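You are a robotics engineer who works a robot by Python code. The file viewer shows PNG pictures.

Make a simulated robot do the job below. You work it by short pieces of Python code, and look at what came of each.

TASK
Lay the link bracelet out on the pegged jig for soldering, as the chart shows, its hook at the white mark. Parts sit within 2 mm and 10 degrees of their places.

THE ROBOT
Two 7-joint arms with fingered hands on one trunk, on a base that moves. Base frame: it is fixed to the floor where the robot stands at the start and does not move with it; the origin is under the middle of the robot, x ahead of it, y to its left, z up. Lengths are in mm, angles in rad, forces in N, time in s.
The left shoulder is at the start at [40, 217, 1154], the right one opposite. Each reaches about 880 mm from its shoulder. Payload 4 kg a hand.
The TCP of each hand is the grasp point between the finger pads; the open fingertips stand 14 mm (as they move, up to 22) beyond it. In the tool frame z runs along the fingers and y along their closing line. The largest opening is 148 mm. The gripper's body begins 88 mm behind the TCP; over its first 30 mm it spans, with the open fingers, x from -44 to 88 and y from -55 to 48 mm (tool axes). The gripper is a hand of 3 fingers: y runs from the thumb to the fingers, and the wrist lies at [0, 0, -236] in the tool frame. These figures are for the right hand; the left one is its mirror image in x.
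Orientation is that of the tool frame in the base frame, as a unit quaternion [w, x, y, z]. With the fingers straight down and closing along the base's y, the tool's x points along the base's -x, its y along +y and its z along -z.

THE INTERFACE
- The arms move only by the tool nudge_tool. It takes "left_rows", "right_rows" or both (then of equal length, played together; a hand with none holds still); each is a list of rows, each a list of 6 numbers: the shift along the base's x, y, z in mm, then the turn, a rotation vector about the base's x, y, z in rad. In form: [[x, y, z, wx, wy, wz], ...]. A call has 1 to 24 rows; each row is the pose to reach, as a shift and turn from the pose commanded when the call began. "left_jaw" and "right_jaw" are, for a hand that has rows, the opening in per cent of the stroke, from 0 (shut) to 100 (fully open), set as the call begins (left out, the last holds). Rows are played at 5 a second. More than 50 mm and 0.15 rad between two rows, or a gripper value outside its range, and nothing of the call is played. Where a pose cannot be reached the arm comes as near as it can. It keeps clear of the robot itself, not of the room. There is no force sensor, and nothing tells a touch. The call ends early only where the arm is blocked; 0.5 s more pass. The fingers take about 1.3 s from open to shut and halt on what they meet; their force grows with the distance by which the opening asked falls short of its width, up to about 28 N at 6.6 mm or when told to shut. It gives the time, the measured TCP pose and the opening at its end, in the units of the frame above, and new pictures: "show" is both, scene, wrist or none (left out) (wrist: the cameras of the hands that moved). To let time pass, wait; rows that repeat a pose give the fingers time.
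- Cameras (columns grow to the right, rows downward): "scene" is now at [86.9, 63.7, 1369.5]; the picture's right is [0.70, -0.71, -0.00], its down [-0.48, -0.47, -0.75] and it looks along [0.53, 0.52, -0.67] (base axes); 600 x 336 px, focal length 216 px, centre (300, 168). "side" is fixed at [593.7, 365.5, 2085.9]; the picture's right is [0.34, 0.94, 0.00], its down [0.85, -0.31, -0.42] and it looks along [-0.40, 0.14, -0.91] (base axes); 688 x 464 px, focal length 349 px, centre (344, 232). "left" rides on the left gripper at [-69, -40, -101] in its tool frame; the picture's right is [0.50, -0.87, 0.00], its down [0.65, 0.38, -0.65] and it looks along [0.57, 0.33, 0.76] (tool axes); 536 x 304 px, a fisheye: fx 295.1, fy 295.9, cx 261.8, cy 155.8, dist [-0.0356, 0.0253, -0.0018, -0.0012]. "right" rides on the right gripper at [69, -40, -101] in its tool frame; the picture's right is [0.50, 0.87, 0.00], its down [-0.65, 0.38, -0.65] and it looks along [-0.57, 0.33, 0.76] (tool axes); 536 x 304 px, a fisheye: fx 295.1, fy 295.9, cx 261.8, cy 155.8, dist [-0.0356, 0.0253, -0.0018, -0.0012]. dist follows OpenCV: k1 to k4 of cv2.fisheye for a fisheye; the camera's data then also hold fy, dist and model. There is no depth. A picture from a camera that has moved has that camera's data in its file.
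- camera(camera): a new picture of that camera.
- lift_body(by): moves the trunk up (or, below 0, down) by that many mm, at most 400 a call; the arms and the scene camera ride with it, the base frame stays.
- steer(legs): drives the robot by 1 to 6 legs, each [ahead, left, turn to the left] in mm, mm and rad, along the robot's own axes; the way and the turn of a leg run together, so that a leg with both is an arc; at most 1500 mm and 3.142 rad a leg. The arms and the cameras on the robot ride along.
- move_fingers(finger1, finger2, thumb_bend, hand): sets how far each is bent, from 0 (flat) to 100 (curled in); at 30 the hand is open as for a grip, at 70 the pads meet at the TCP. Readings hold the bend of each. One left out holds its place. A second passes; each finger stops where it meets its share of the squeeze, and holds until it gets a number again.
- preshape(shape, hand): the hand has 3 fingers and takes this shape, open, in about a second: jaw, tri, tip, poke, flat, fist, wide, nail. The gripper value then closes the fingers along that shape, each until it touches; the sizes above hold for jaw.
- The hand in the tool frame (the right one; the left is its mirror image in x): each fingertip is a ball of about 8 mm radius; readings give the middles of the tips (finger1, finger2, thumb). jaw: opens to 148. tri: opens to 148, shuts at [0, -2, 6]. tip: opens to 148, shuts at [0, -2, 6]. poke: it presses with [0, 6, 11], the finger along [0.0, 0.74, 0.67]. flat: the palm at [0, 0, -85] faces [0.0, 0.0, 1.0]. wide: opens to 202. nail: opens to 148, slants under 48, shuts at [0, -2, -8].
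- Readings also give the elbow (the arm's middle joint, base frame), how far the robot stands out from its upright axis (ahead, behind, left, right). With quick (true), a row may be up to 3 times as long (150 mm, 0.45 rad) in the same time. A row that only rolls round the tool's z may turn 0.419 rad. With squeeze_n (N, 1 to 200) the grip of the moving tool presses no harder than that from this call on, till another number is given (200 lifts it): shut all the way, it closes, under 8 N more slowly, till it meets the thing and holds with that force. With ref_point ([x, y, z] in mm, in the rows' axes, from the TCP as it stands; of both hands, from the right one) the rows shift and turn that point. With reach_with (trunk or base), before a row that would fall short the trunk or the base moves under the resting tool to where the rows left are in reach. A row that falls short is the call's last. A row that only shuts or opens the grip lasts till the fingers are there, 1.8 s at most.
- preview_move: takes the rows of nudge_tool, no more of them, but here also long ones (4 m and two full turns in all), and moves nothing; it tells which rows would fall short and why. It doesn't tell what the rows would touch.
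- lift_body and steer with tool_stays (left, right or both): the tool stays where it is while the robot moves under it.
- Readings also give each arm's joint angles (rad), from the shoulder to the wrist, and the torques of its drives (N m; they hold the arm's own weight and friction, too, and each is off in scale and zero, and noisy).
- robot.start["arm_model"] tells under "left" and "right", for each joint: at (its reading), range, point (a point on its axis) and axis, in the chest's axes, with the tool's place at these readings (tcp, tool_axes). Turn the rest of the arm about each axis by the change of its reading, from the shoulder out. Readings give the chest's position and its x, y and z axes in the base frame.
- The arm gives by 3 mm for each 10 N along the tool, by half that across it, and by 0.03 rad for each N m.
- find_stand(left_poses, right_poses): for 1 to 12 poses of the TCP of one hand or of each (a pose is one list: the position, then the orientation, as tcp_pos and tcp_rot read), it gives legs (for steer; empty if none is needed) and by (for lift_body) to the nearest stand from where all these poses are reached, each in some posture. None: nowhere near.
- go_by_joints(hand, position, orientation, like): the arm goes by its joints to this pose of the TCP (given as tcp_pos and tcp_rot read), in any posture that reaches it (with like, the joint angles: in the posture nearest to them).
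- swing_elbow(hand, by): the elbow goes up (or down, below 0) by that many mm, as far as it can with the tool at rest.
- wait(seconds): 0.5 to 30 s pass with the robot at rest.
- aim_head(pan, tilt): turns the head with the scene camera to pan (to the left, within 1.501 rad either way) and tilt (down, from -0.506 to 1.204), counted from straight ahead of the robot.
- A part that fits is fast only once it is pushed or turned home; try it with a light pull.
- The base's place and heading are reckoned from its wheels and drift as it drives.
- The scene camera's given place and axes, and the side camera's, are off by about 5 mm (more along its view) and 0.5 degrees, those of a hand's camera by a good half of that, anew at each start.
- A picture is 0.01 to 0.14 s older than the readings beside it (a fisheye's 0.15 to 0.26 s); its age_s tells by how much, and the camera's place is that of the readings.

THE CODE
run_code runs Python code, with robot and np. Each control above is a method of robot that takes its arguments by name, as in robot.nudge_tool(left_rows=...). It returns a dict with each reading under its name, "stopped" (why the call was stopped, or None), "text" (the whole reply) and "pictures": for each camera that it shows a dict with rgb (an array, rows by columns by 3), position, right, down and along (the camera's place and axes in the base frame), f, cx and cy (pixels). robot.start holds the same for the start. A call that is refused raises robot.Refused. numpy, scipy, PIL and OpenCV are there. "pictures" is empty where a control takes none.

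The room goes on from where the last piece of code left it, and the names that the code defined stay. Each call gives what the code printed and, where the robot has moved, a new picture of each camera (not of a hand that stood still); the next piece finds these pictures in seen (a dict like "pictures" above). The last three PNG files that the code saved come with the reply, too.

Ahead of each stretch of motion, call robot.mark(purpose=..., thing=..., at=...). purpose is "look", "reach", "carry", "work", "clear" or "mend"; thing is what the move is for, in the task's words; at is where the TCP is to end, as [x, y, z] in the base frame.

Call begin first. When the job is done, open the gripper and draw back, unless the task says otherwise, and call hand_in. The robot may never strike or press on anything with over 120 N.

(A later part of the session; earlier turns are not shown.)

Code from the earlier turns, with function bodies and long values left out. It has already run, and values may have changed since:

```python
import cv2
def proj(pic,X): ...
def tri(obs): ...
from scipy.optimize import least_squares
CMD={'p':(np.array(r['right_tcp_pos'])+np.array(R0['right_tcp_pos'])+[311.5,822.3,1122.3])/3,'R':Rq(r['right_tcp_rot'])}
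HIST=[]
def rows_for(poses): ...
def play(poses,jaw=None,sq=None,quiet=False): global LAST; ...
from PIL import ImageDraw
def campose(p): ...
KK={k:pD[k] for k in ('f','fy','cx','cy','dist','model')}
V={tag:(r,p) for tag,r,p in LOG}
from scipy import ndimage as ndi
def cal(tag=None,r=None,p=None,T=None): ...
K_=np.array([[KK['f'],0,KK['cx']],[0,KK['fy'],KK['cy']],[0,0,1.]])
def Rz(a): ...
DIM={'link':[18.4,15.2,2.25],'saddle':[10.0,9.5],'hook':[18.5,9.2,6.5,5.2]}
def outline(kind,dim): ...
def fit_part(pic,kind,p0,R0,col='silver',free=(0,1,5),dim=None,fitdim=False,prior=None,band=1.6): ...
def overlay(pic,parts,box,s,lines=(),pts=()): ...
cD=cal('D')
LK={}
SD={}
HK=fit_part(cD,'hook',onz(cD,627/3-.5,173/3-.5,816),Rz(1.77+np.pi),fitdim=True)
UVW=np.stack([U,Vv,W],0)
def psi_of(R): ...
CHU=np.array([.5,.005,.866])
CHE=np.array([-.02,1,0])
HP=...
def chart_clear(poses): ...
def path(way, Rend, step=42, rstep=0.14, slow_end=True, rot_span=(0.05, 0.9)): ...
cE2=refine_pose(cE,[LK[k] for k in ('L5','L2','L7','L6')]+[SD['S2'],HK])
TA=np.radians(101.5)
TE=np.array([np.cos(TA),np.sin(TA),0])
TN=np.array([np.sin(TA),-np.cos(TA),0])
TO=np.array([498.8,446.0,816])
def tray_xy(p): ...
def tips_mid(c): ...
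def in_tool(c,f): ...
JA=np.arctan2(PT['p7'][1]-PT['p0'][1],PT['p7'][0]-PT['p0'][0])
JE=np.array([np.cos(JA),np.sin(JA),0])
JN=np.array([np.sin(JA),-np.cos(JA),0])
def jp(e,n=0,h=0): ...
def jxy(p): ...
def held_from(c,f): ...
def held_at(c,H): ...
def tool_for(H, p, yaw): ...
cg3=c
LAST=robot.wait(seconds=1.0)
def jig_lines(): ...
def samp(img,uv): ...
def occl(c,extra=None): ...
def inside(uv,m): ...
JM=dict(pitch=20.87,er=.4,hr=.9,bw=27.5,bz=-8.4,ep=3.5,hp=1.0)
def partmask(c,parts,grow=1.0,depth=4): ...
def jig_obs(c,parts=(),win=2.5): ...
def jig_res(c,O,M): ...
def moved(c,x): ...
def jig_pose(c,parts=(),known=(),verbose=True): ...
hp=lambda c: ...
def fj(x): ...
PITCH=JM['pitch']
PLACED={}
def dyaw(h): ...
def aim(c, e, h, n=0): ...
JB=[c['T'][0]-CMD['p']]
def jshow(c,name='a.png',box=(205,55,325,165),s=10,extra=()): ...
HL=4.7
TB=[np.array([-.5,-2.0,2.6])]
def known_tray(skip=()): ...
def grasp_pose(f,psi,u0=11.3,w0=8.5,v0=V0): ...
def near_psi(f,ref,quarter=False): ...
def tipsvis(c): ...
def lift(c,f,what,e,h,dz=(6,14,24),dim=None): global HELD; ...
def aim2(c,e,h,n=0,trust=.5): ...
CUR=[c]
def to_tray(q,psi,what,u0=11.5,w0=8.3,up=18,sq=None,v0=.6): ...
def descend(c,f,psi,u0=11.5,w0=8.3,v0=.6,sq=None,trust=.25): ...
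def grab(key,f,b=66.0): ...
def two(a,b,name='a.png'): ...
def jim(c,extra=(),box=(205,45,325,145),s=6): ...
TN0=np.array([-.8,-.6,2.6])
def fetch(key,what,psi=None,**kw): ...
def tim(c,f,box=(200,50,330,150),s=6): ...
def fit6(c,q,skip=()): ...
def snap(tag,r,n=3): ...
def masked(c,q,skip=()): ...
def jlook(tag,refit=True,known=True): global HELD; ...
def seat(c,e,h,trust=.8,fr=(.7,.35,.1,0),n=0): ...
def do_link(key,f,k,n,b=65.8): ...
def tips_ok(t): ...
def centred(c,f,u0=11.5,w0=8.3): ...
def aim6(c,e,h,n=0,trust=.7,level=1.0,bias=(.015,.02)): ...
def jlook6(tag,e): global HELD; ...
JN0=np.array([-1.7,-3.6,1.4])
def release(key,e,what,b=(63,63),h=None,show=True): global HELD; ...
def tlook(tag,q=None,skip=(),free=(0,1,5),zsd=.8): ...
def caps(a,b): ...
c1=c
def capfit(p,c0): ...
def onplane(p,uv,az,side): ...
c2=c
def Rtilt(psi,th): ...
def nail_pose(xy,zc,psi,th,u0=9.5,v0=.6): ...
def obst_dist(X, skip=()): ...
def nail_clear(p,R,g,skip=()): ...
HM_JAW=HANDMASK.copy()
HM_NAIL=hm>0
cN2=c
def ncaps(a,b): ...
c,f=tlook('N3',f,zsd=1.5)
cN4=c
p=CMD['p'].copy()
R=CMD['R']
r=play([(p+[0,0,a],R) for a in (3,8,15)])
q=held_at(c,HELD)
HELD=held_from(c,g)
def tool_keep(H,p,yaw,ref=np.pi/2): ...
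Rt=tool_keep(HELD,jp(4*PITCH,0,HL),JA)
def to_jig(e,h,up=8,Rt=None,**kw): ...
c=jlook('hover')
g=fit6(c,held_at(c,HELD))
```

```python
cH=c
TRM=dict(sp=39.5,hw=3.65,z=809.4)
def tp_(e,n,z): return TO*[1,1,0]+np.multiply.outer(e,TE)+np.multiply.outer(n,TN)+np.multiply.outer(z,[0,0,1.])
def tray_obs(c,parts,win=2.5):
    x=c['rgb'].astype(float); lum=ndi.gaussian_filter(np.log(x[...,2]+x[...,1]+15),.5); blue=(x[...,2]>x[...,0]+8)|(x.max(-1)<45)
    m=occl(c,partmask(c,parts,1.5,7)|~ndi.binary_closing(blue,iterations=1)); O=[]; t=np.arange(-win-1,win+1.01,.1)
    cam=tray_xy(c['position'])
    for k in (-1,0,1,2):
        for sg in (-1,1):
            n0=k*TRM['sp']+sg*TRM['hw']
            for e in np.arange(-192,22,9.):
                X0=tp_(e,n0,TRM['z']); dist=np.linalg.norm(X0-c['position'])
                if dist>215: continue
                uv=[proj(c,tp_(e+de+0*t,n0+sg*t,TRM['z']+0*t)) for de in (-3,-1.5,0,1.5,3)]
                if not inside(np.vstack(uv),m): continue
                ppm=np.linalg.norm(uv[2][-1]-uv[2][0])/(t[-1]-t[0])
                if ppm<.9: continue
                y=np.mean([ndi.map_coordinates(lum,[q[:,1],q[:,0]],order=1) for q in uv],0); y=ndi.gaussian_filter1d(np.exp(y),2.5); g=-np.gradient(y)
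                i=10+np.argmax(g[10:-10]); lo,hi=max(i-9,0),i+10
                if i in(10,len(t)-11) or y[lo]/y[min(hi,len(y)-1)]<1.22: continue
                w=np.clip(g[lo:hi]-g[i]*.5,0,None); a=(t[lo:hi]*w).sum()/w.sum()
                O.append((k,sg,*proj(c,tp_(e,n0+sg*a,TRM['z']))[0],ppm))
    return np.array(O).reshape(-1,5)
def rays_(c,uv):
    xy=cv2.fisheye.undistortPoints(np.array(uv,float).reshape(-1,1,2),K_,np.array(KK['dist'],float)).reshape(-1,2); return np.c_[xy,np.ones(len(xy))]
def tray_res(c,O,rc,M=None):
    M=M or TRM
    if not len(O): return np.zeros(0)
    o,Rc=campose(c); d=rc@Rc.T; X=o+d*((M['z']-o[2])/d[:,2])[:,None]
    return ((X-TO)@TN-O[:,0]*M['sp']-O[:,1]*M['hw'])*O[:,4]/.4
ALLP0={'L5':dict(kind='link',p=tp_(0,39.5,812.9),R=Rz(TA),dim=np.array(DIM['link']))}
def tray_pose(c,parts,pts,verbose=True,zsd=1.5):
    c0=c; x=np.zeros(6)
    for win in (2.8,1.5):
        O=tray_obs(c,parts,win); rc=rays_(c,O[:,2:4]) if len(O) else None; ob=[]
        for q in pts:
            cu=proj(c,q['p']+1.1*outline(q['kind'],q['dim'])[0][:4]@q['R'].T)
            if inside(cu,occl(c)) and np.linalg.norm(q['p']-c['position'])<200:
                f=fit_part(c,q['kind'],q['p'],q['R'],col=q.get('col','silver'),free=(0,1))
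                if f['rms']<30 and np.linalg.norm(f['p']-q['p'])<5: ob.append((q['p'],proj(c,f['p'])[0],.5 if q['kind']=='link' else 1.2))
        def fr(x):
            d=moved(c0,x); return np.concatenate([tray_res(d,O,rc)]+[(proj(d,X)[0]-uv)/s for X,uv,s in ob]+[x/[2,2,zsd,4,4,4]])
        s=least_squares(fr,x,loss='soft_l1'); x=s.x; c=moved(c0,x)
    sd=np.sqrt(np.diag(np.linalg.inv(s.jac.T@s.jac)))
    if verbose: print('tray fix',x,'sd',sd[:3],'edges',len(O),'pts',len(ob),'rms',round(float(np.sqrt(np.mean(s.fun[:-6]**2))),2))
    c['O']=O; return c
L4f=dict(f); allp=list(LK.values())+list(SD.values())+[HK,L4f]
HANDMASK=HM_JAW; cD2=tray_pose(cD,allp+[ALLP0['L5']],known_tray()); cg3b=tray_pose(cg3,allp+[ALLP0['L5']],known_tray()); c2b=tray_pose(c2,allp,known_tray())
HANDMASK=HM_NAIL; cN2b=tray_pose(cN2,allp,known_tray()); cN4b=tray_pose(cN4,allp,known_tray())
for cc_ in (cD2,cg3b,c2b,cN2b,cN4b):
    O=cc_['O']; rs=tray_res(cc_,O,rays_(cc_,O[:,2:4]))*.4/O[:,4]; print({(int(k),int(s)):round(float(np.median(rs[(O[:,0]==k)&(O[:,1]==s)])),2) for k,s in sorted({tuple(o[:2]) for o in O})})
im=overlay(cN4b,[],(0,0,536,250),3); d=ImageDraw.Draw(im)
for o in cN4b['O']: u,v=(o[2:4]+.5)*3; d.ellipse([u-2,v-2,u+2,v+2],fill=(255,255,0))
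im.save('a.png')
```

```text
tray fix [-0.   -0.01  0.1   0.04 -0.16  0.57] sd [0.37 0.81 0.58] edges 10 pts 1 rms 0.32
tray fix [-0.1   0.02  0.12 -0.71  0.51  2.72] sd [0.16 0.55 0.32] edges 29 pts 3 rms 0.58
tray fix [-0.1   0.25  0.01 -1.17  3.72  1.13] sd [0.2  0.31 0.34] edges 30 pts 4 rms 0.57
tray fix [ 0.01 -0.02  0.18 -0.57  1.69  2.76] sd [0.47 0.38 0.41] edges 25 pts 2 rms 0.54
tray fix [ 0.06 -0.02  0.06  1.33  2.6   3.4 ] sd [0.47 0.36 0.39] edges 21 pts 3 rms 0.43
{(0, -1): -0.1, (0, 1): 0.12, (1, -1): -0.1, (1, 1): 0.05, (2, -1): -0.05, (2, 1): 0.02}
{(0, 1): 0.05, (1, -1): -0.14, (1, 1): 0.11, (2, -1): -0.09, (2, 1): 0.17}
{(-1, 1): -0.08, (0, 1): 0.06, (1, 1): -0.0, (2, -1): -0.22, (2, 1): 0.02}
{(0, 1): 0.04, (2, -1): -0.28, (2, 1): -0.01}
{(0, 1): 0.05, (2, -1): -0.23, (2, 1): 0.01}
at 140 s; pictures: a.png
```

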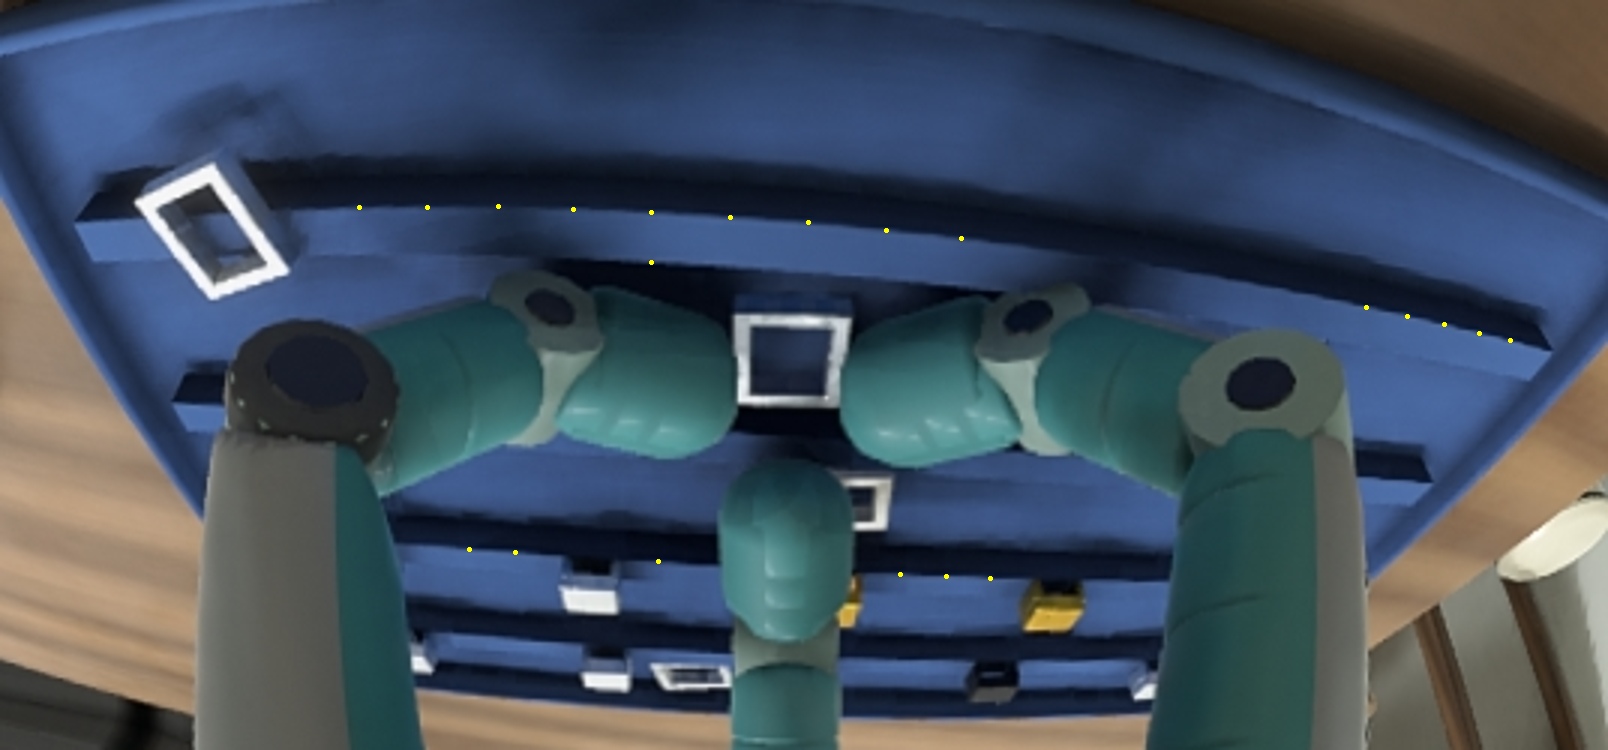

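```python
for k in ('L7','L1','L9'):
    ob=[]
    for cc_,hmk in ((cD2,HM_JAW),(cg3b,HM_JAW),(cE2,HM_JAW),(c2b,HM_JAW),(c1,HM_JAW),(cN2b,HM_NAIL)):
        HANDMASK=hmk; q=LK[k]; cu=proj(cc_,q['p']+outline('link',q['dim'])[0][:4]@q['R'].T)
        if inside(cu,occl(cc_)):
            g=fit_part(cc_,'link',q['p'],q['R'],free=(0,1)); ob.append((cc_,*proj(cc_,g['p'])[0]))
    if len(ob)>1: print(k,q['p'],tri(ob))
HANDMASK=HM_NAIL
def jig_pose(c,parts=(),known=(),verbose=True):
    c0=c; x=np.zeros(6)
    for win in (3.2,2.0):
        O=jig_obs(c,parts,win); hm_=partmask(c,[parts[0]],.3,4) if (parts and 'held' in parts[0]) else None
        om=occl(c,hm_)
        for key,q in PLACED.items():
            if not any(q is z for z in known): continue
            cu=proj(c,q['p']+outline(q['kind'],q['dim'])[0][:4]@q['R'].T)
            if inside(cu,om) and np.linalg.norm(q['p']-c['position'])<190:
                cm=masked(c,q,(key,))
                if hm_ is not None: cm['rgb'][hm_]=(40,120,110)
                f=fit_part(cm,q['kind'],q['p'],q['R'],col=q.get('col','silver'),free=(0,1))
                if f['rms']<40 and np.linalg.norm(f['p']-q['p'])<4: O.append(('pt',q['p'],proj(c,f['p'])[0]))
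        def fr(x):
            r_=jig_res(moved(c0,x),O,JM); npt=2*sum(o[0]=='pt' for o in O)
            if npt: r_[-npt:]*=.6
            return np.r_[r_,x/[2,2,1.3,3.5,3.5,3.5]]
        s=least_squares(fr,x,loss='soft_l1'); x=s.x; c=moved(c0,x)
        if parts and 'held' in parts[0]: parts=[held_at(c,parts[0]['held'])|{'held':parts[0]['held']}]+list(parts[1:])
    sd=np.sqrt(np.diag(np.linalg.inv(s.jac.T@s.jac))); cnt={k:sum(o[0]==k for o in O) for k in ('side','rib','peg','pt')}
    if verbose or sd[1]>.45: print('jig fix',x,'sd',sd[:3],cnt,'rms',round(float(np.sqrt(np.mean(s.fun[:-6]**2))),2))
    c['O']=O; return c
c=jig_pose(cH,[hp(cH)]+list(PLACED.values()),known=list(PLACED.values())); JB[0]=c['T'][0]-CMD['p']
print(jxy(held_at(c,HELD)['p'])-[4*PITCH,0,0],JB,jig_res(c,c['O'],JM)[-6:])
overlay(c,[held_at(c,HELD)],(200,0,320,160),7,lines=jig_lines()).save('a.png')
```

```text
L7 [536.69 365.96 807.  ] (array([536.82, 365.4 , 806.36]), [0.2, 0.2, 0.0, 0.1])
L1 [579.14 462.17 812.9 ] (array([579.12, 462.15, 813.02]), [0.1, 0.1, 0.2, 0.1])
L9 [455.45 372.81 807.  ] (array([449.82, 371.18, 802.76]), [0.1, 0.1])
jig fix [ 0.01  1.65  0.03 -0.81  1.63 -0.24] sd [0.13 0.22 0.16] {'side': 34, 'rib': 1, 'peg': 0, 'pt': 1} rms 1.24
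[ 1.95 -0.68 13.94] [array([-2.36, -1.97,  0.67])] [ 0.04 -0.12 -0.13 -0.01  8.5  -0.08]
at 140 s; pictures: a.png
```

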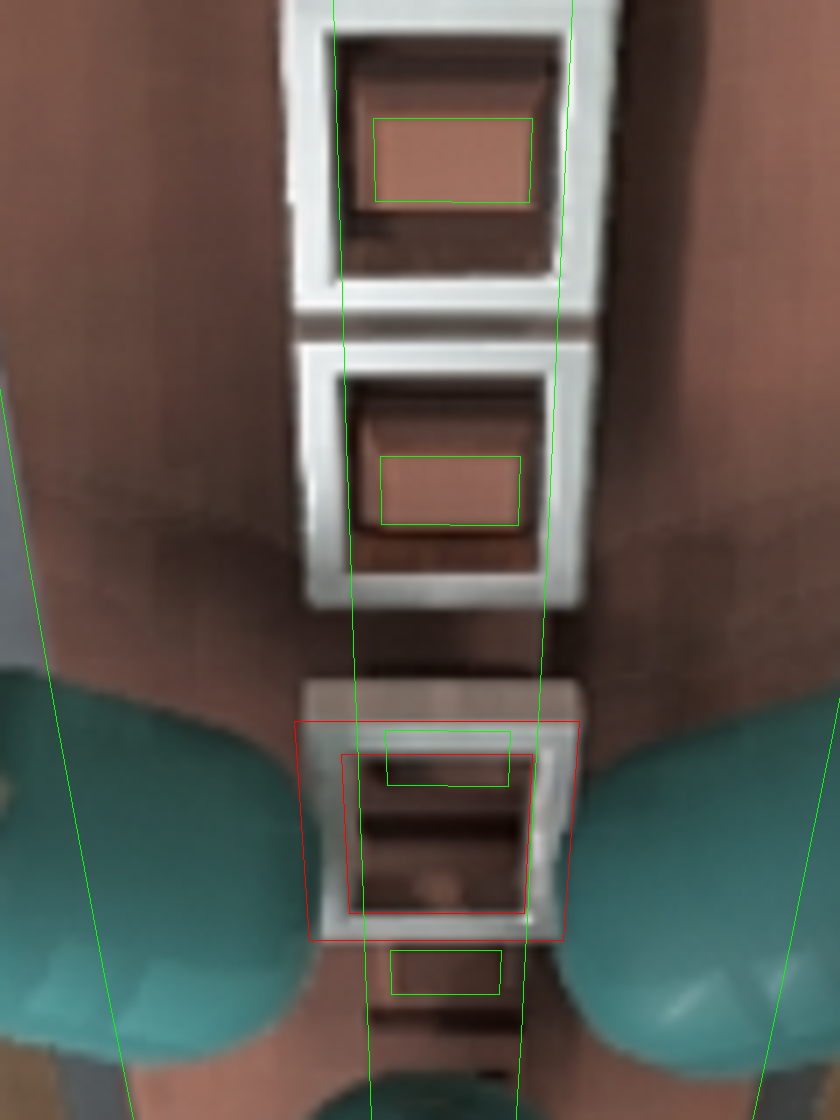

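```python
def slide(c,q,dz):
    d=q['p']-c['position']; return dict(q,p=q['p']+d*dz/d[2])
HELD=held_from(c,slide(c,held_at(c,HELD),-.6))
for k in ('L7','L9'): LK[k]=slide(cD,LK[k],-.6)
c=seat(c,4*PITCH,HL+2.6,trust=.7); a=jim(c,box=(205,55,325,165))
err=jxy(held_at(c,HELD)['p'])-[4*PITCH,0,HL]; print(err)
c=seat(c,4*PITCH,HL-.1,trust=1,fr=(.85,.5,.2,0)); two(a,jim(c,box=(205,55,325,165)))
g=fit6(c,held_at(c,HELD)); print(jxy(g['p'])-[4*PITCH,0,0],g['R'][:,2]@JE,g['R'][:,2]@JN,g['rms'])
```

```text
step [ 0.51 -0.79 -6.25]
(pictures until still: 5 )
seat held uvw [12.04  1.21 -0.01] rms 22.5 | on jig e,n,h [82.28  0.3   8.52] yaw -0.0 | true-cmd [-1.87 -3.69  2.1 ] obs 36
[-1.29  0.3   3.82]
step [-0.33  1.28 -3.92]
(pictures until still: 4 )
seat held uvw [9.25 1.34 0.64] rms 52.0 | on jig e,n,h [81.2  -0.31  3.55] yaw 0.1 | true-cmd [-2.33 -3.2   1.05] obs 36
[-0.4  -0.38  6.22] 0.11942938018811897 0.029845197024653946 22.337930876988864
at 142 s; pictures: scene, right, side, a.png
```

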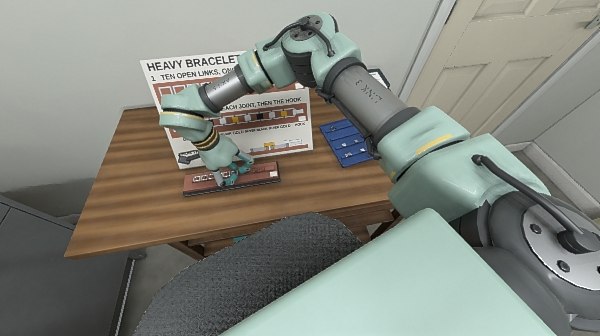

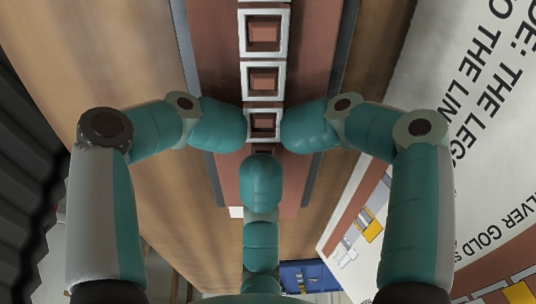

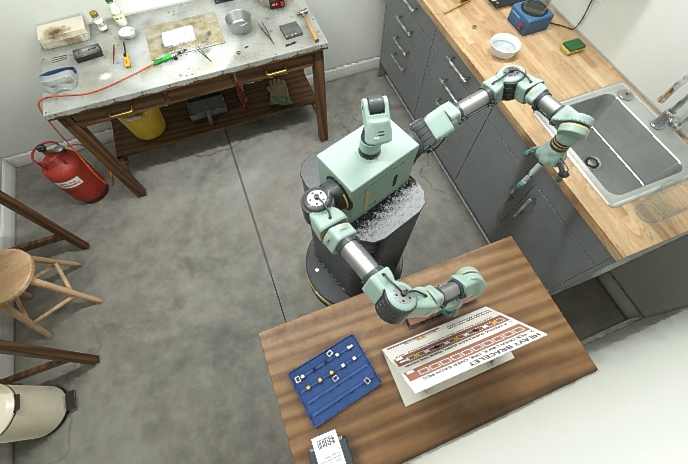

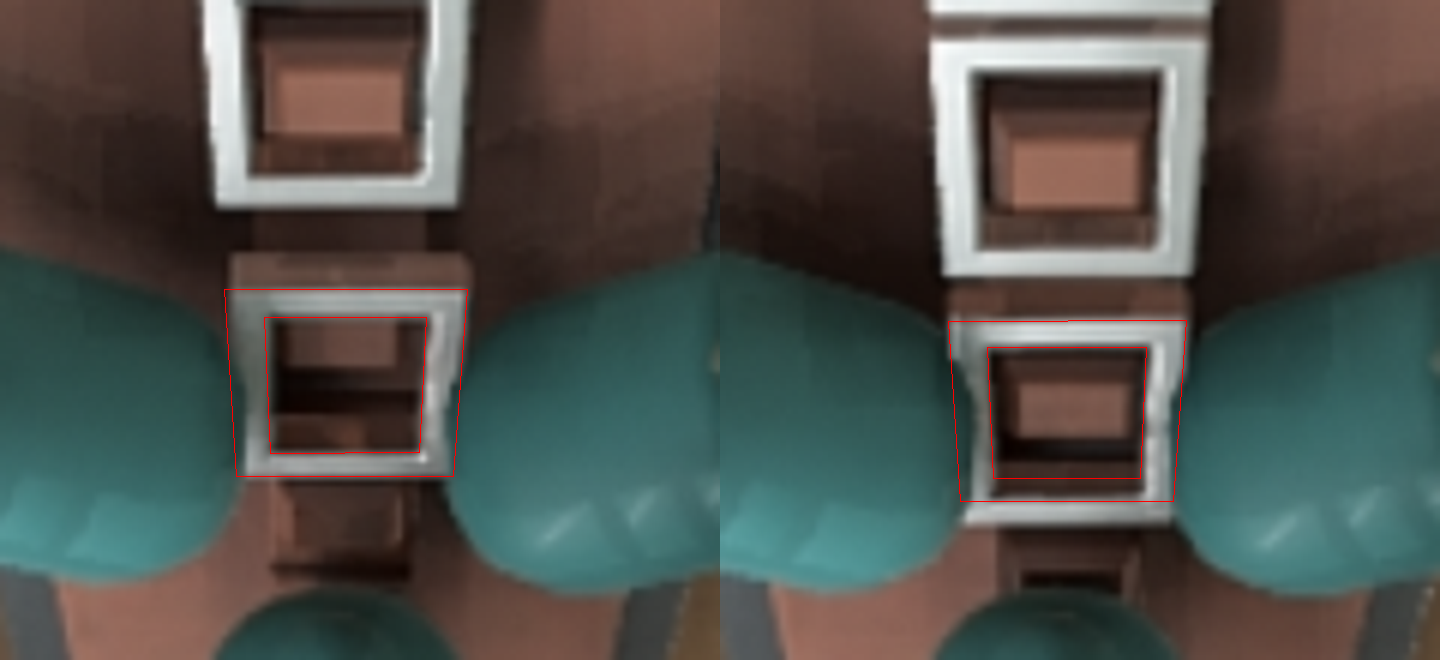

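```python
import inspect
print(HELD, TB, JB, JN0, TN0)
jshow(CUR[0],box=(205,35,325,145),s=8,extra=[g])
```

```text
{'kind': 'link', 'p': array([ 8.67, -3.47,  0.64]), 'R': array([[ 0.84, -0.5 , -0.19],
       [-0.49, -0.87,  0.12],
       [-0.22, -0.01, -0.97]]), 'dim': array([18.7 , 15.75,  2.55]), 'yaw': np.float64(1.6002704236006295), 'rms': np.float64(51.9837879856585), 'con': np.float64(107.50017354825863), 'n': 945, 'col': 'silver'} [array([-2.94,  0.69,  2.31])] [array([-2.33, -3.2 ,  1.05])] [-1.7 -3.6  1.4] [-0.8 -0.6  2.6]
at 142 s; pictures: a.png
```

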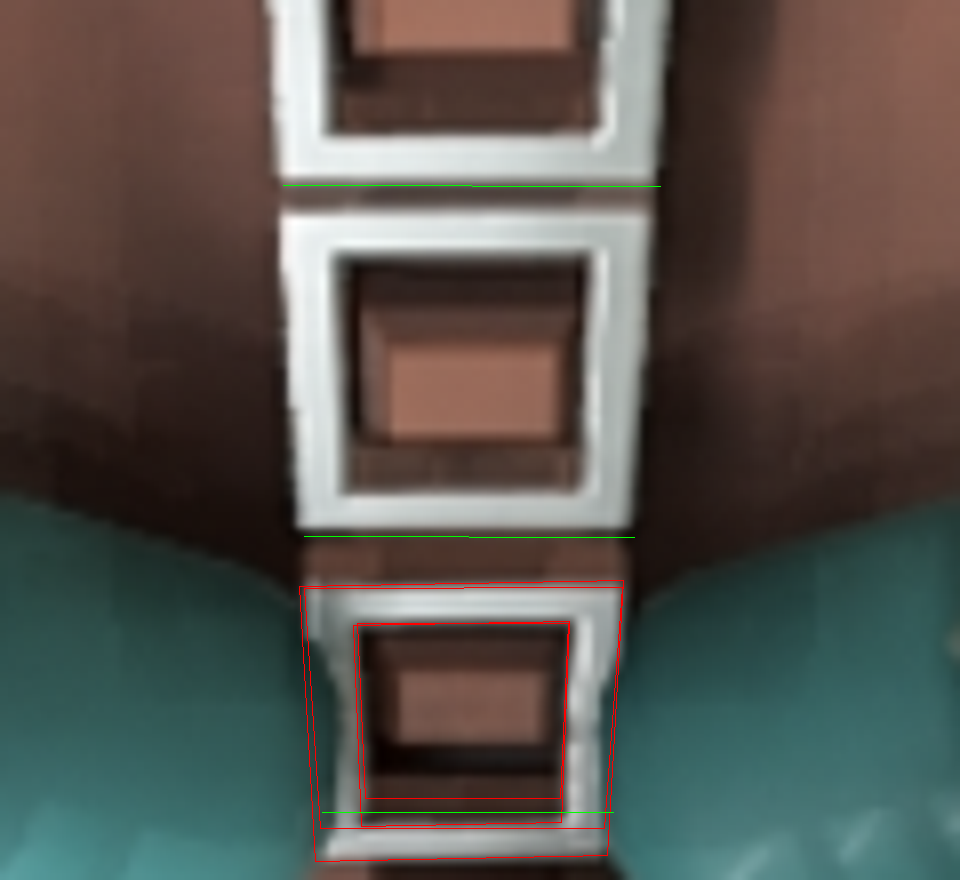

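```python
HELD=held_from(CUR[0],dict(g,col='silver'))
p=CMD['p']+JE*1.0+np.array([0,0,-.5]); R=CMD['R']
robot.mark(purpose="mend", thing="link on peg 5 of 10", at=[float(v) for v in p+JN0])
play([(CMD['p']+JE*.7,R),(p,R)])
c=jlook6('m',4*PITCH)
jshow(c,box=(205,35,325,150),s=8)
```

```text
t 142.9 tcp [432.6, 785.4, 829.0] err [-0.63 -0.46  1.68] rot err(mrad) [-3. -3. -4.] gap 16.9 stopped None
m held uvw [10.55  1.27 -2.41] rms 22.3 | on jig e,n,h [84.13 -0.68  5.47] yaw 0.1 | true-cmd [-2.63 -3.25  0.8 ] obs 35
  6dof [ 2.41 -0.45  7.74] yaw 0.2 rms 22.2 normal e,n [0.06 0.01] uvw [11.84  1.5  -5.04]
at 143 s; pictures: scene, side, a.png
```

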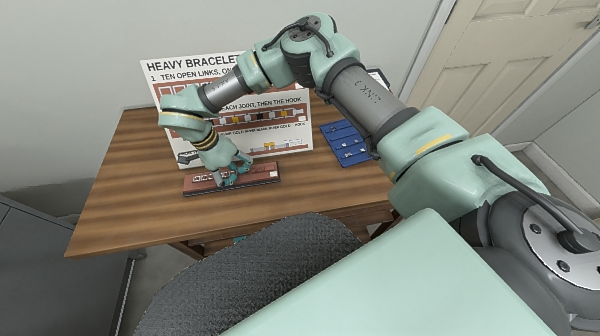

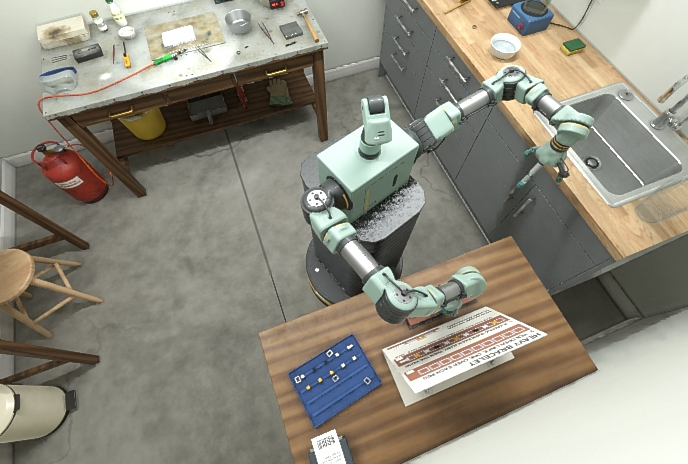

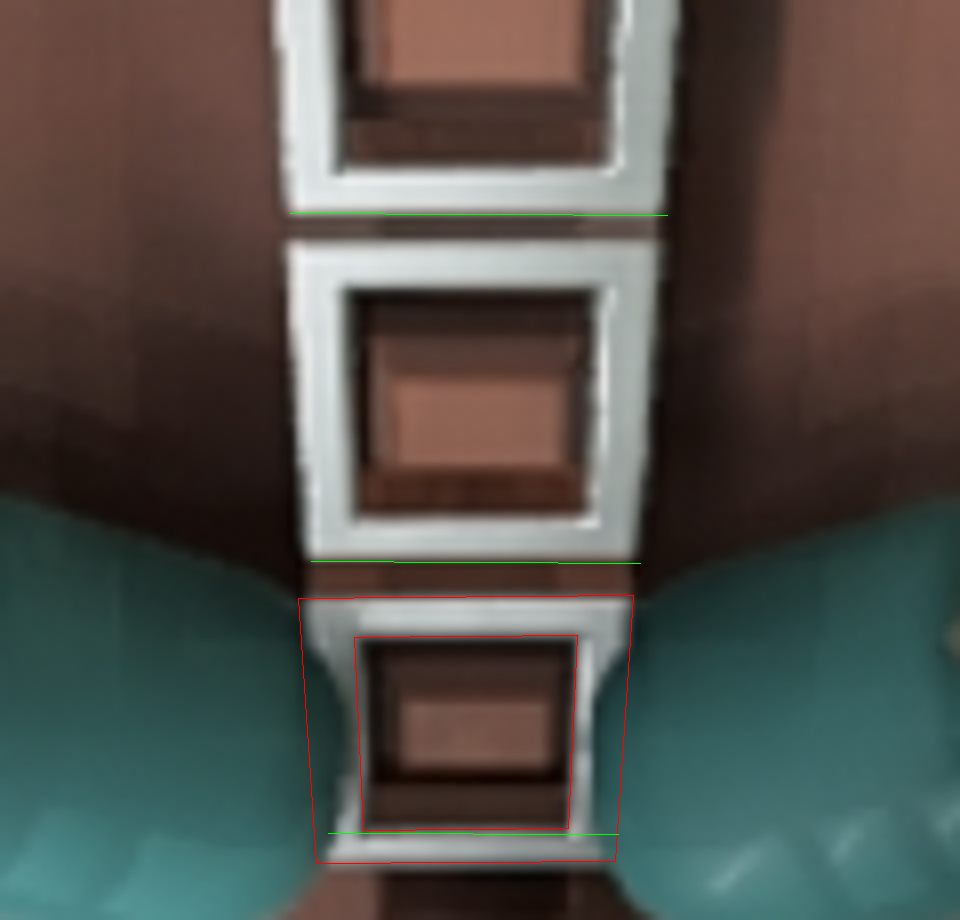

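```python
q0=dict(PLACED['L5'],p=jp(4*PITCH,0,HL),R=Rz(JA))
f=fit_part(masked(c,q0),'link',q0['p'],q0['R']); print(jxy(f['p'])-[4*PITCH,0,0],dyaw(f),f['rms'])
for hh in (4.2,4.7,5.2,5.7,6.2,7):
    q1=dict(q0,p=slide(c,f,hh-HL)['p']); f1=fit_part(masked(c,q1),'link',q1['p'],q1['R']); print(hh,jxy(f1['p'])-[4*PITCH,0,0],round(f1['rms'],1))
overlay(c,[f,PLACED['L5'],PLACED['L6']],(205,35,325,150),8).save('a.png')
```

```text
[-0.4  -0.36  4.7 ] 0.5345881322534751 46.93675473633781
4.2 [-0.9  -0.36  4.2 ] 47.7
4.7 [-0.4  -0.36  4.7 ] 46.9
5.2 [ 0.12 -0.36  5.2 ] 45.6
5.7 [ 0.66 -0.37  5.7 ] 44.4
6.2 [ 1.2  -0.38  6.2 ] 43.6
7 [ 2.04 -0.41  7.  ] 41.6
at 143 s; pictures: a.png
```

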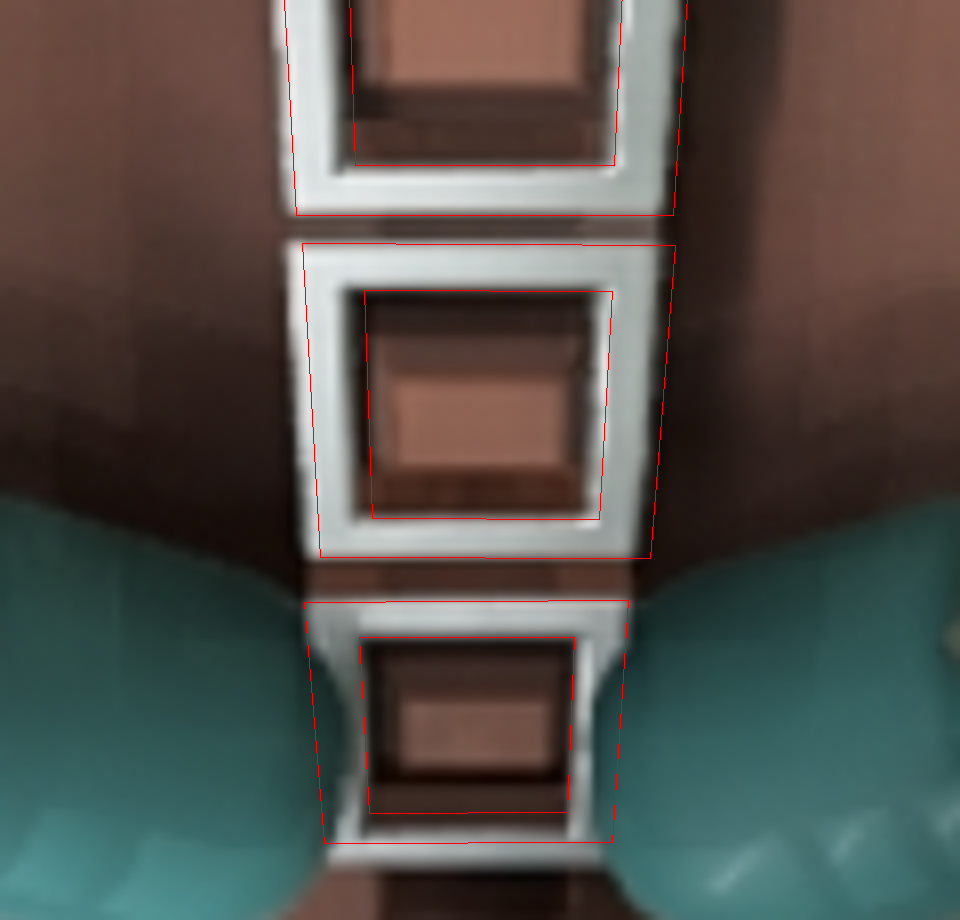

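```python
print([ (h[2]['time'],h[2]['right_finger_gap'],h[2]['right_tcp_pos']) for h in HIST[-5:]])
HELD=held_from(c,dict(f,col='silver'))
p=CMD['p']+JE*.8+np.array([0,0,-.2]); R=CMD['R']
play([(p,R)])
c=jlook('m',refit=False); CUR[0]=c
f=fit_part(masked(c,q0),'link',q0['p'],q0['R']); print(jxy(f['p'])-[4*PITCH,0,0],dyaw(f),f['rms'])
overlay(c,[f,PLACED['L5'],PLACED['L6']],(205,35,325,150),8).save('a.png')
```

```text
[(135.5, 17.5, [560.1, 377.1, 824.0]), (140.0, 17.5, [431.6, 784.2, 839.1]), (141.1, 17.5, [433.1, 780.5, 833.3]), (142.3, 17.4, [431.6, 783.2, 828.9]), (142.9, 16.9, [432.6, 785.4, 829.0])]
t 143.2 tcp [432.6, 785.5, 829.0] err [-0.61 -1.16  1.88] rot err(mrad) [-3. -3. -4.] gap 16.9 stopped None
(pictures until still: 8 )
m held uvw [ 9.79  1.59 -1.44] rms 46.9 | on jig e,n,h [84.16 -0.37  4.57] yaw 0.5 | true-cmd [-2.64 -3.05  0.87] obs 37
[ 0.5  -0.39  4.7 ] 0.4103561065870167 51.244119130750946
at 143 s; pictures: scene, side, a.png
```

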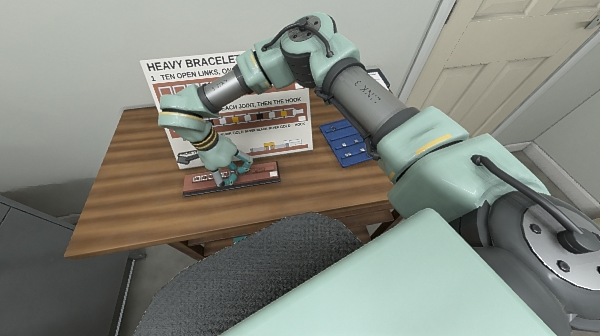

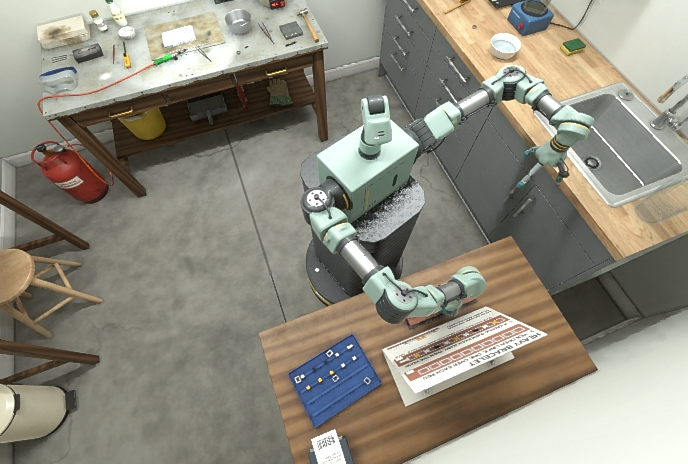

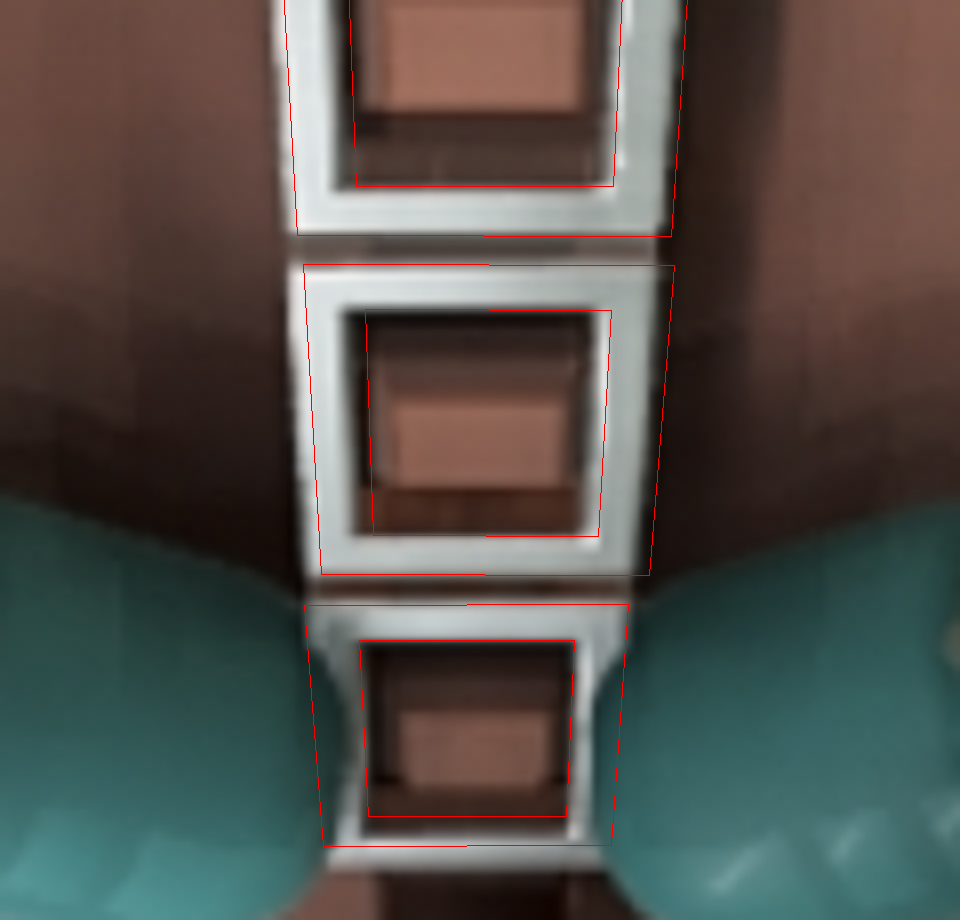

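```python
robot.mark(purpose="clear", thing="link on peg 5 of 10", at=[float(v) for v in CMD['p']+JN0+[0,0,30]])
play([(CMD['p'],CMD['R'])],jaw=17.6)
HELD=None; PLACED['L4']=dict(q0,kind='x')
c=jlook('rel'); CUR[0]=c
f=fit_part(masked(c,q0,('L4',)),'link',q0['p'],q0['R']); f['col']='silver'; f6=fit6(c,f,('L4',))
print('lies at',jxy(f['p'])-[4*PITCH,0,0],'yaw',round(dyaw(f),1),'rms',round(f['rms'],1),'| 6dof',jxy(f6['p'])-[4*PITCH,0,0],'normal',np.array([f6['R'][:,2]@JE,f6['R'][:,2]@JN]))
overlay(c,[f,PLACED['L5'],PLACED['L6']],(205,35,325,150),8).save('a.png')
```

```text
t 144.5 tcp [433.0, 785.8, 828.6] err [-0.21 -0.86  1.48] rot err(mrad) [-3. -3. -4.] gap 25.5 stopped None
lies at [ 0.51 -0.37  4.7 ] yaw 0.5 rms 17.1 | 6dof [ 0.81 -0.37  4.99] normal [ 0.01 -0.  ]
at 145 s; pictures: scene, right, side, a.png
```

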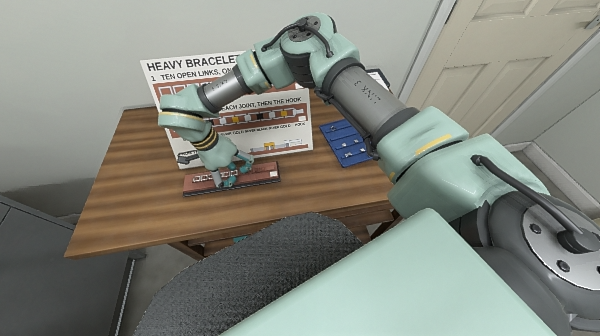

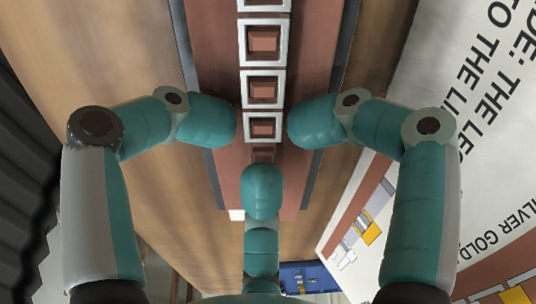

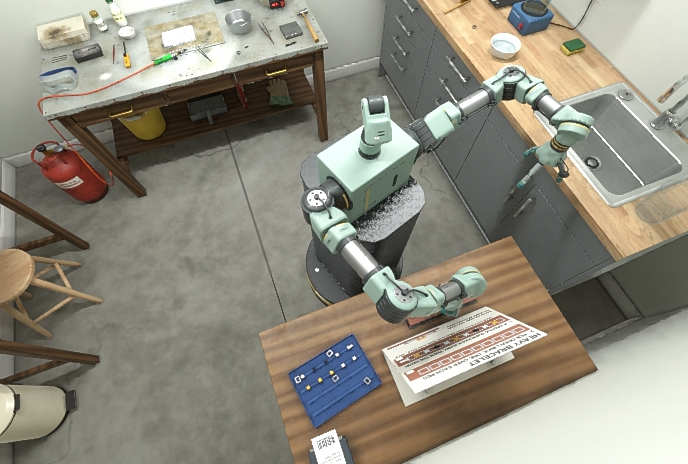

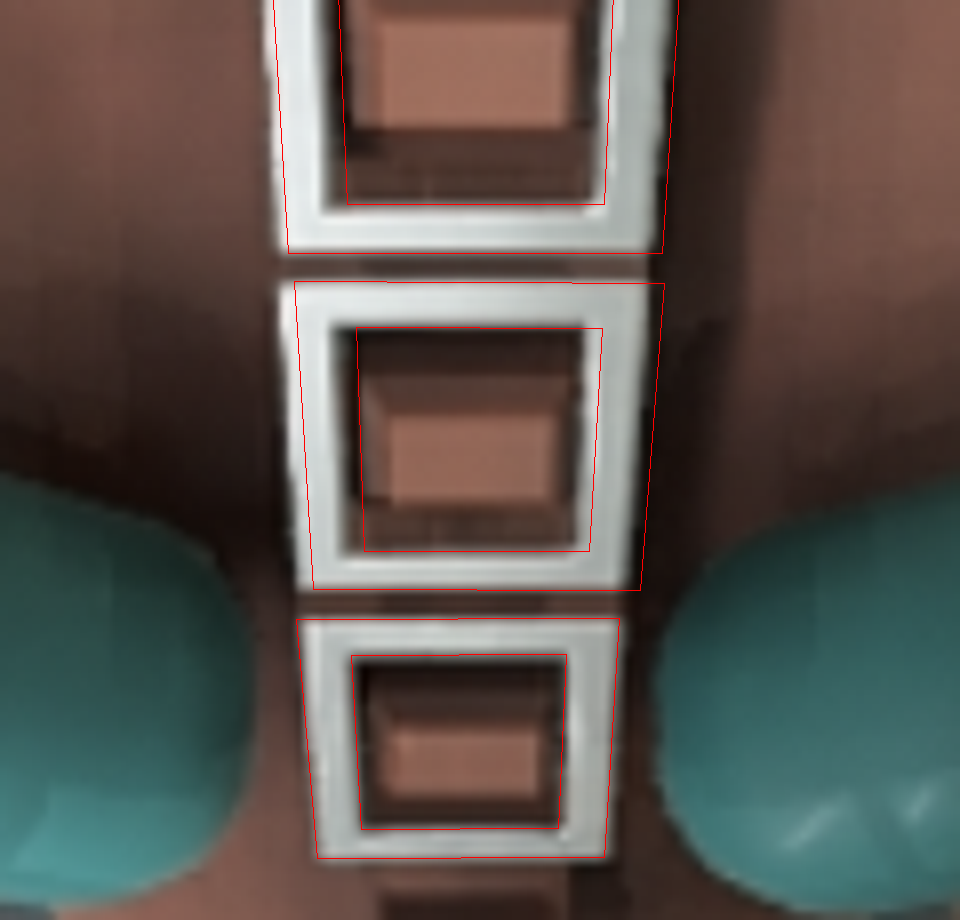

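```python
PLACED['L4']=f
for k in ('L5','L6'):
    q=PLACED[k]; f2=fit_part(masked(c,q,(k,)),'link',q['p'],q['R']); print(k,jxy(q['p']),jxy(f2['p']),round(f2['rms'],1))
print(LAST["right joints allow a turn about the tool's z of"], LAST['right_joint angles'])
am=robot.start['arm_model']['right']
print(am)
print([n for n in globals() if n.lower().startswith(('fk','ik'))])
print(HP, CHU, CHE)
```

```text
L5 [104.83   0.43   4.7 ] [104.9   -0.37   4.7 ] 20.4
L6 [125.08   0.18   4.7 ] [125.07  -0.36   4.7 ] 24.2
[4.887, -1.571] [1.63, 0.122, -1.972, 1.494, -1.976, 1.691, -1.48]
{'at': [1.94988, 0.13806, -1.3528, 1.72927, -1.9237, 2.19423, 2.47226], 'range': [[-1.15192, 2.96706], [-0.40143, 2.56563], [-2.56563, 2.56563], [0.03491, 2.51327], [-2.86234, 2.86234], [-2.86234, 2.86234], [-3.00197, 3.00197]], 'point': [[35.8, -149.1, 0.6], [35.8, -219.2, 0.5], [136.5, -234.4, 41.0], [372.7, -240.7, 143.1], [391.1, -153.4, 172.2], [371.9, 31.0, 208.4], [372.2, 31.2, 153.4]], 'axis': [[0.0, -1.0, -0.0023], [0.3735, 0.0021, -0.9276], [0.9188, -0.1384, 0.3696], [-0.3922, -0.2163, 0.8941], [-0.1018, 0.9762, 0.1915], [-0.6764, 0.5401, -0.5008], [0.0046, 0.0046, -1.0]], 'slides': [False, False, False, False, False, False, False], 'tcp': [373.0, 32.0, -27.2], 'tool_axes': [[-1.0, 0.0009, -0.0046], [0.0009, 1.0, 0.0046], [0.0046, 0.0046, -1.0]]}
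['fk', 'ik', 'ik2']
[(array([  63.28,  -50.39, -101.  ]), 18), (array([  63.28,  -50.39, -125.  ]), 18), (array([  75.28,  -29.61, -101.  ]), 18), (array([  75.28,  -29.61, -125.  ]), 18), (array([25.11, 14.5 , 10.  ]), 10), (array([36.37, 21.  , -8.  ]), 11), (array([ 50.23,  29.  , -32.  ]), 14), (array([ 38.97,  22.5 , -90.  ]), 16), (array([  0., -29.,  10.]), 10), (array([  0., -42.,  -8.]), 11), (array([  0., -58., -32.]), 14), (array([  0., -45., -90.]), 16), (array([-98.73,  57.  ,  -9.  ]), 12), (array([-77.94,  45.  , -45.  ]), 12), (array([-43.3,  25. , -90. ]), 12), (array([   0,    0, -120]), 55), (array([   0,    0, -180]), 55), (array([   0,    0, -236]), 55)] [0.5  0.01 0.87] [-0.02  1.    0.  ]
at 145 s; pictures: none, as the robot has not moved
```

```python
for k in ('L5','L6'):
    q=PLACED[k]; f2=fit_part(masked(c,q,(k,)),'link',q['p'],q['R']); f2['col']='silver'; PLACED[k]=f2
def yaw_of(q): return np.arctan2(q['R'][1,0],q['R'][0,0])
def plan_tray(pt,Rt,ups=(4,1.5,0),top=864):
    P0=CMD['p']; best=None
    for wx,wy,span in ((452,505,(.1,.9)),(445,495,(.1,.9)),(435,485,(.2,.9)),(425,470,(.2,.9)),(415,450,(.25,.92))):
        way=[P0+[0,0,14],[P0[0],P0[1]-25,top],[wx,wy,top+2]] if P0[1]>600 else [P0+[0,0,14]]
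        d=np.array([wx,wy])-pt[:2]; d/=np.linalg.norm(d)
        way+=[pt+[*(d*12),30],pt+[0,0,16],pt+[0,0,8]]
        ps=path(way,Rt,step=48,rot_span=span)+[(pt+[0,0,a],Rt) for a in ups]; cl=chart_clear(ps)
        if best is None or cl>best[0]: best=(cl,ps)
        if cl>17: break
    print(len(best[1]),'rows, chart clear',round(best[0])); return best[1]
q=LK['L1']; psi=yaw_of(q)%np.pi; print(np.degrees(psi), q['p'], (q['p']-TO)@TE,(q['p']-TO)@TN)
TH=np.radians(13)
pg,Rg=nail_pose(q['p'][:2],809.4+9.7,psi,TH)
print(pg, nail_clear(pg,Rg,26,('L1',)))
TN20=np.array([-2.7,.8,2.7])
ps=plan_tray(pg-TN20+[0,0,9],Rg)
print(np.round([p for p,R in ps]))
r=robot.preview_move(right_rows=rows_for(ps)); print(r['text'][:400])
for th in (0,5,9,13):
    print(th,[round(chart_clear([nail_pose(jp(k*PITCH,0,0)[:2],822.6+z,np.radians(1.6),np.radians(th))])) for k in (0,3) for z in (15,45)])
```

```text
29.90482050819603 [579.14 462.17 812.9 ] -0.1755346852085594 81.94674445377936
[569.78 457.48 816.07] {'f1': ('rim', 0.4), 'f2': ('rail2', 9.3), 'th': ('rim', -0.8)}
17 rows, chart clear 5
[[433. 782. 843.]
 [433. 757. 858.]
 [431. 717. 864.]
 [428. 676. 865.]
 [426. 635. 865.]
 [423. 594. 865.]
 [421. 553. 865.]
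 [419. 513. 866.]
 [425. 473. 865.]
 [458. 452. 862.]
 [498. 454. 858.]
 [539. 455. 853.]
 [568. 456. 844.]
 [572. 457. 830.]
 [572. 457. 826.]
 [572. 457. 824.]
 [572. 457. 822.]]
every row is in reach
right fingertips at the last pose, as now bent (base frame): [[591.0, 445.0, 829.0], [556.0, 446.0, 837.0], [574.0, 477.0, 829.0]]
0 [41, 56, 41, 56]
5 [30, 45, 31, 46]
9 [22, 37, 23, 38]
13 [14, 29, 15, 30]
at 145 s; pictures: scene, side
```

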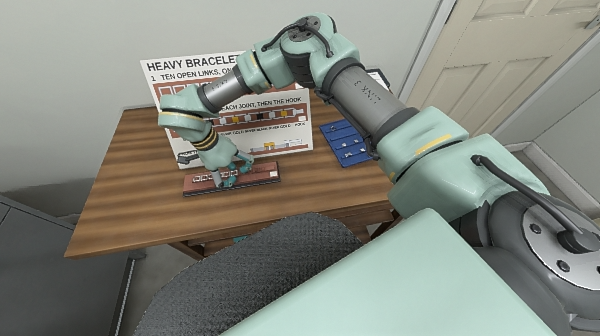

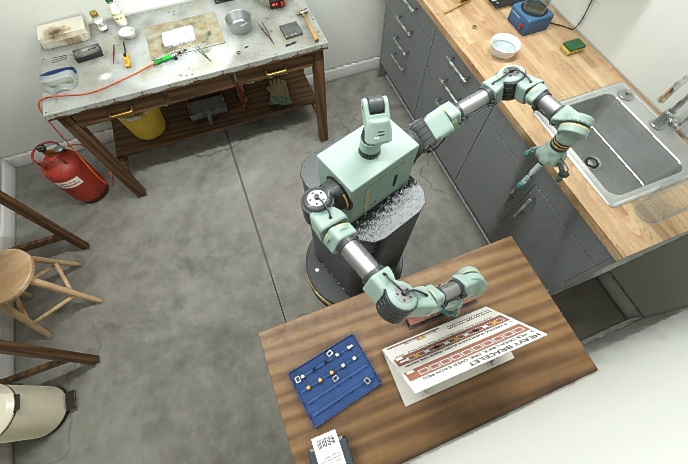

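```python
print(list(V.keys()))
for th in (9,11,13):
  for gp in (22,24,26):
    pg,Rg=nail_pose(q['p'][:2],809.4+9.7,psi,np.radians(th)); print(th,gp,nail_clear(pg,Rg,gp,('L1',)))
def tp3(e,n,z): 
    p=TO+e*TE+n*TN; p=p.copy(); p[2]=z; return p
ims=[]
for k in V:
    try: cc=cal(k)
    except Exception as ex: continue
    if 'position' not in cc: continue
    uv=proj(cc,tp3(15,90,812))[0]; d=np.linalg.norm(cc['position']-tp3(15,90,812))
    if 30<uv[0]<500 and 20<uv[1]<280 and d<260: print(k,np.round(uv),round(d))
```

```text
['drive1', 'drive2', 'A', 'A2', 'A3', 'B', 'C', 'D', '1L5h', '2L5g', '3L5c', '4L5l', '5L5g2', '6L5g3', '7L5c2', '8L5l2', '9L5l3', '10J9h', '11J9a', '12J9b', '13J9c', '14J9d', '15L2h', '16L2h2', '17L2h3', '18L2g', '19L2g2', '20L2c', '21lift', '22J8h', '23J8a', '24J8b', '25rel', '26L6h', '27L6g', '28L6c', '29lift', '30J7h', '31seat', '32seat2', '33rel', '34L3h', '35L3g', '36L3c', '37lift', '38hover', '39seat', '40mend', '41rel', '42L10h', '43L10g', '44L10c', '45lift', '46hover', '47level', '48level2', '49s1', '50s2', '51rel', '52L4h', '53L4g', '54L4g2', '55L4g3', '56L4c', '57L4l', '58L4h2', '59L4g4', '60L4c2', '61L4l2', '62N1', '63N2', '64N3', '65N4', '66N5', '67hover', '68seat', '69seat', '70m', '71m', '72rel']
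9 22 {'f1': ('rail3', 1.5), 'f2': ('rail2', 7.9), 'th': ('rail3', -0.2)}
9 24 {'f1': ('rim', 1.7), 'f2': ('rail2', 7.5), 'th': ('rail3', -0.2)}
9 26 {'f1': ('rim', 1.3), 'f2': ('rail2', 7.2), 'th': ('rail3', -0.3)}
11 22 {'f1': ('rail3', 1.4), 'f2': ('rail2', 8.9), 'th': ('rail3', -0.2)}
11 24 {'f1': ('rim', 1.2), 'f2': ('rail2', 8.5), 'th': ('rail3', -0.3)}
11 26 {'f1': ('rim', 0.9), 'f2': ('rail2', 8.3), 'th': ('rim', -0.4)}
13 22 {'f1': ('rim', 1.2), 'f2': ('rail2', 9.9), 'th': ('rail3', -0.2)}
13 24 {'f1': ('rim', 0.8), 'f2': ('rail2', 9.6), 'th': ('rim', -0.4)}
13 26 {'f1': ('rim', 0.4), 'f2': ('rail2', 9.3), 'th': ('rim', -0.8)}
1L5h [357.  57.] 154
2L5g [370.  81.] 136
3L5c [371.  80.] 136
4L5l [359.  62.] 155
5L5g2 [373.  88.] 133
6L5g3 [373.  88.] 132
7L5c2 [373.  87.] 131
8L5l2 [362.  64.] 151
9L5l3 [362.  64.] 151
59L4g4 [60. 24.] 139
60L4c2 [63. 25.] 140
62N1 [60. 40.] 140
63N2 [31. 66.] 129
64N3 [31. 66.] 127
66N5 [47. 44.] 138
at 145 s; pictures: none, as the robot has not moved
```

```python
from PIL import Image, ImageDraw
def rimview(k,box,s):
    cc=cal(k)
    L=[np.array([tp3(36,n,815) for n in np.linspace(20,107,12)]),np.array([tp3(e,107,815) for e in np.linspace(-80,36,12)]),
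       np.array([tp3(e,79+3.65,809.4) for e in np.linspace(-80,28.5,12)]),np.array([tp3(e,79-3.65,809.4) for e in np.linspace(-80,28.5,12)])]
    return overlay(cc,[LK['L1']],box,s,lines=L)
a=rimview('1L5h',(270,0,450,150),6); a.save('a.png')
b=rimview('62N1',(0,0,180,150),6); b.save('b.png')
```

```text
at 145 s; pictures: a.png, b.png
```

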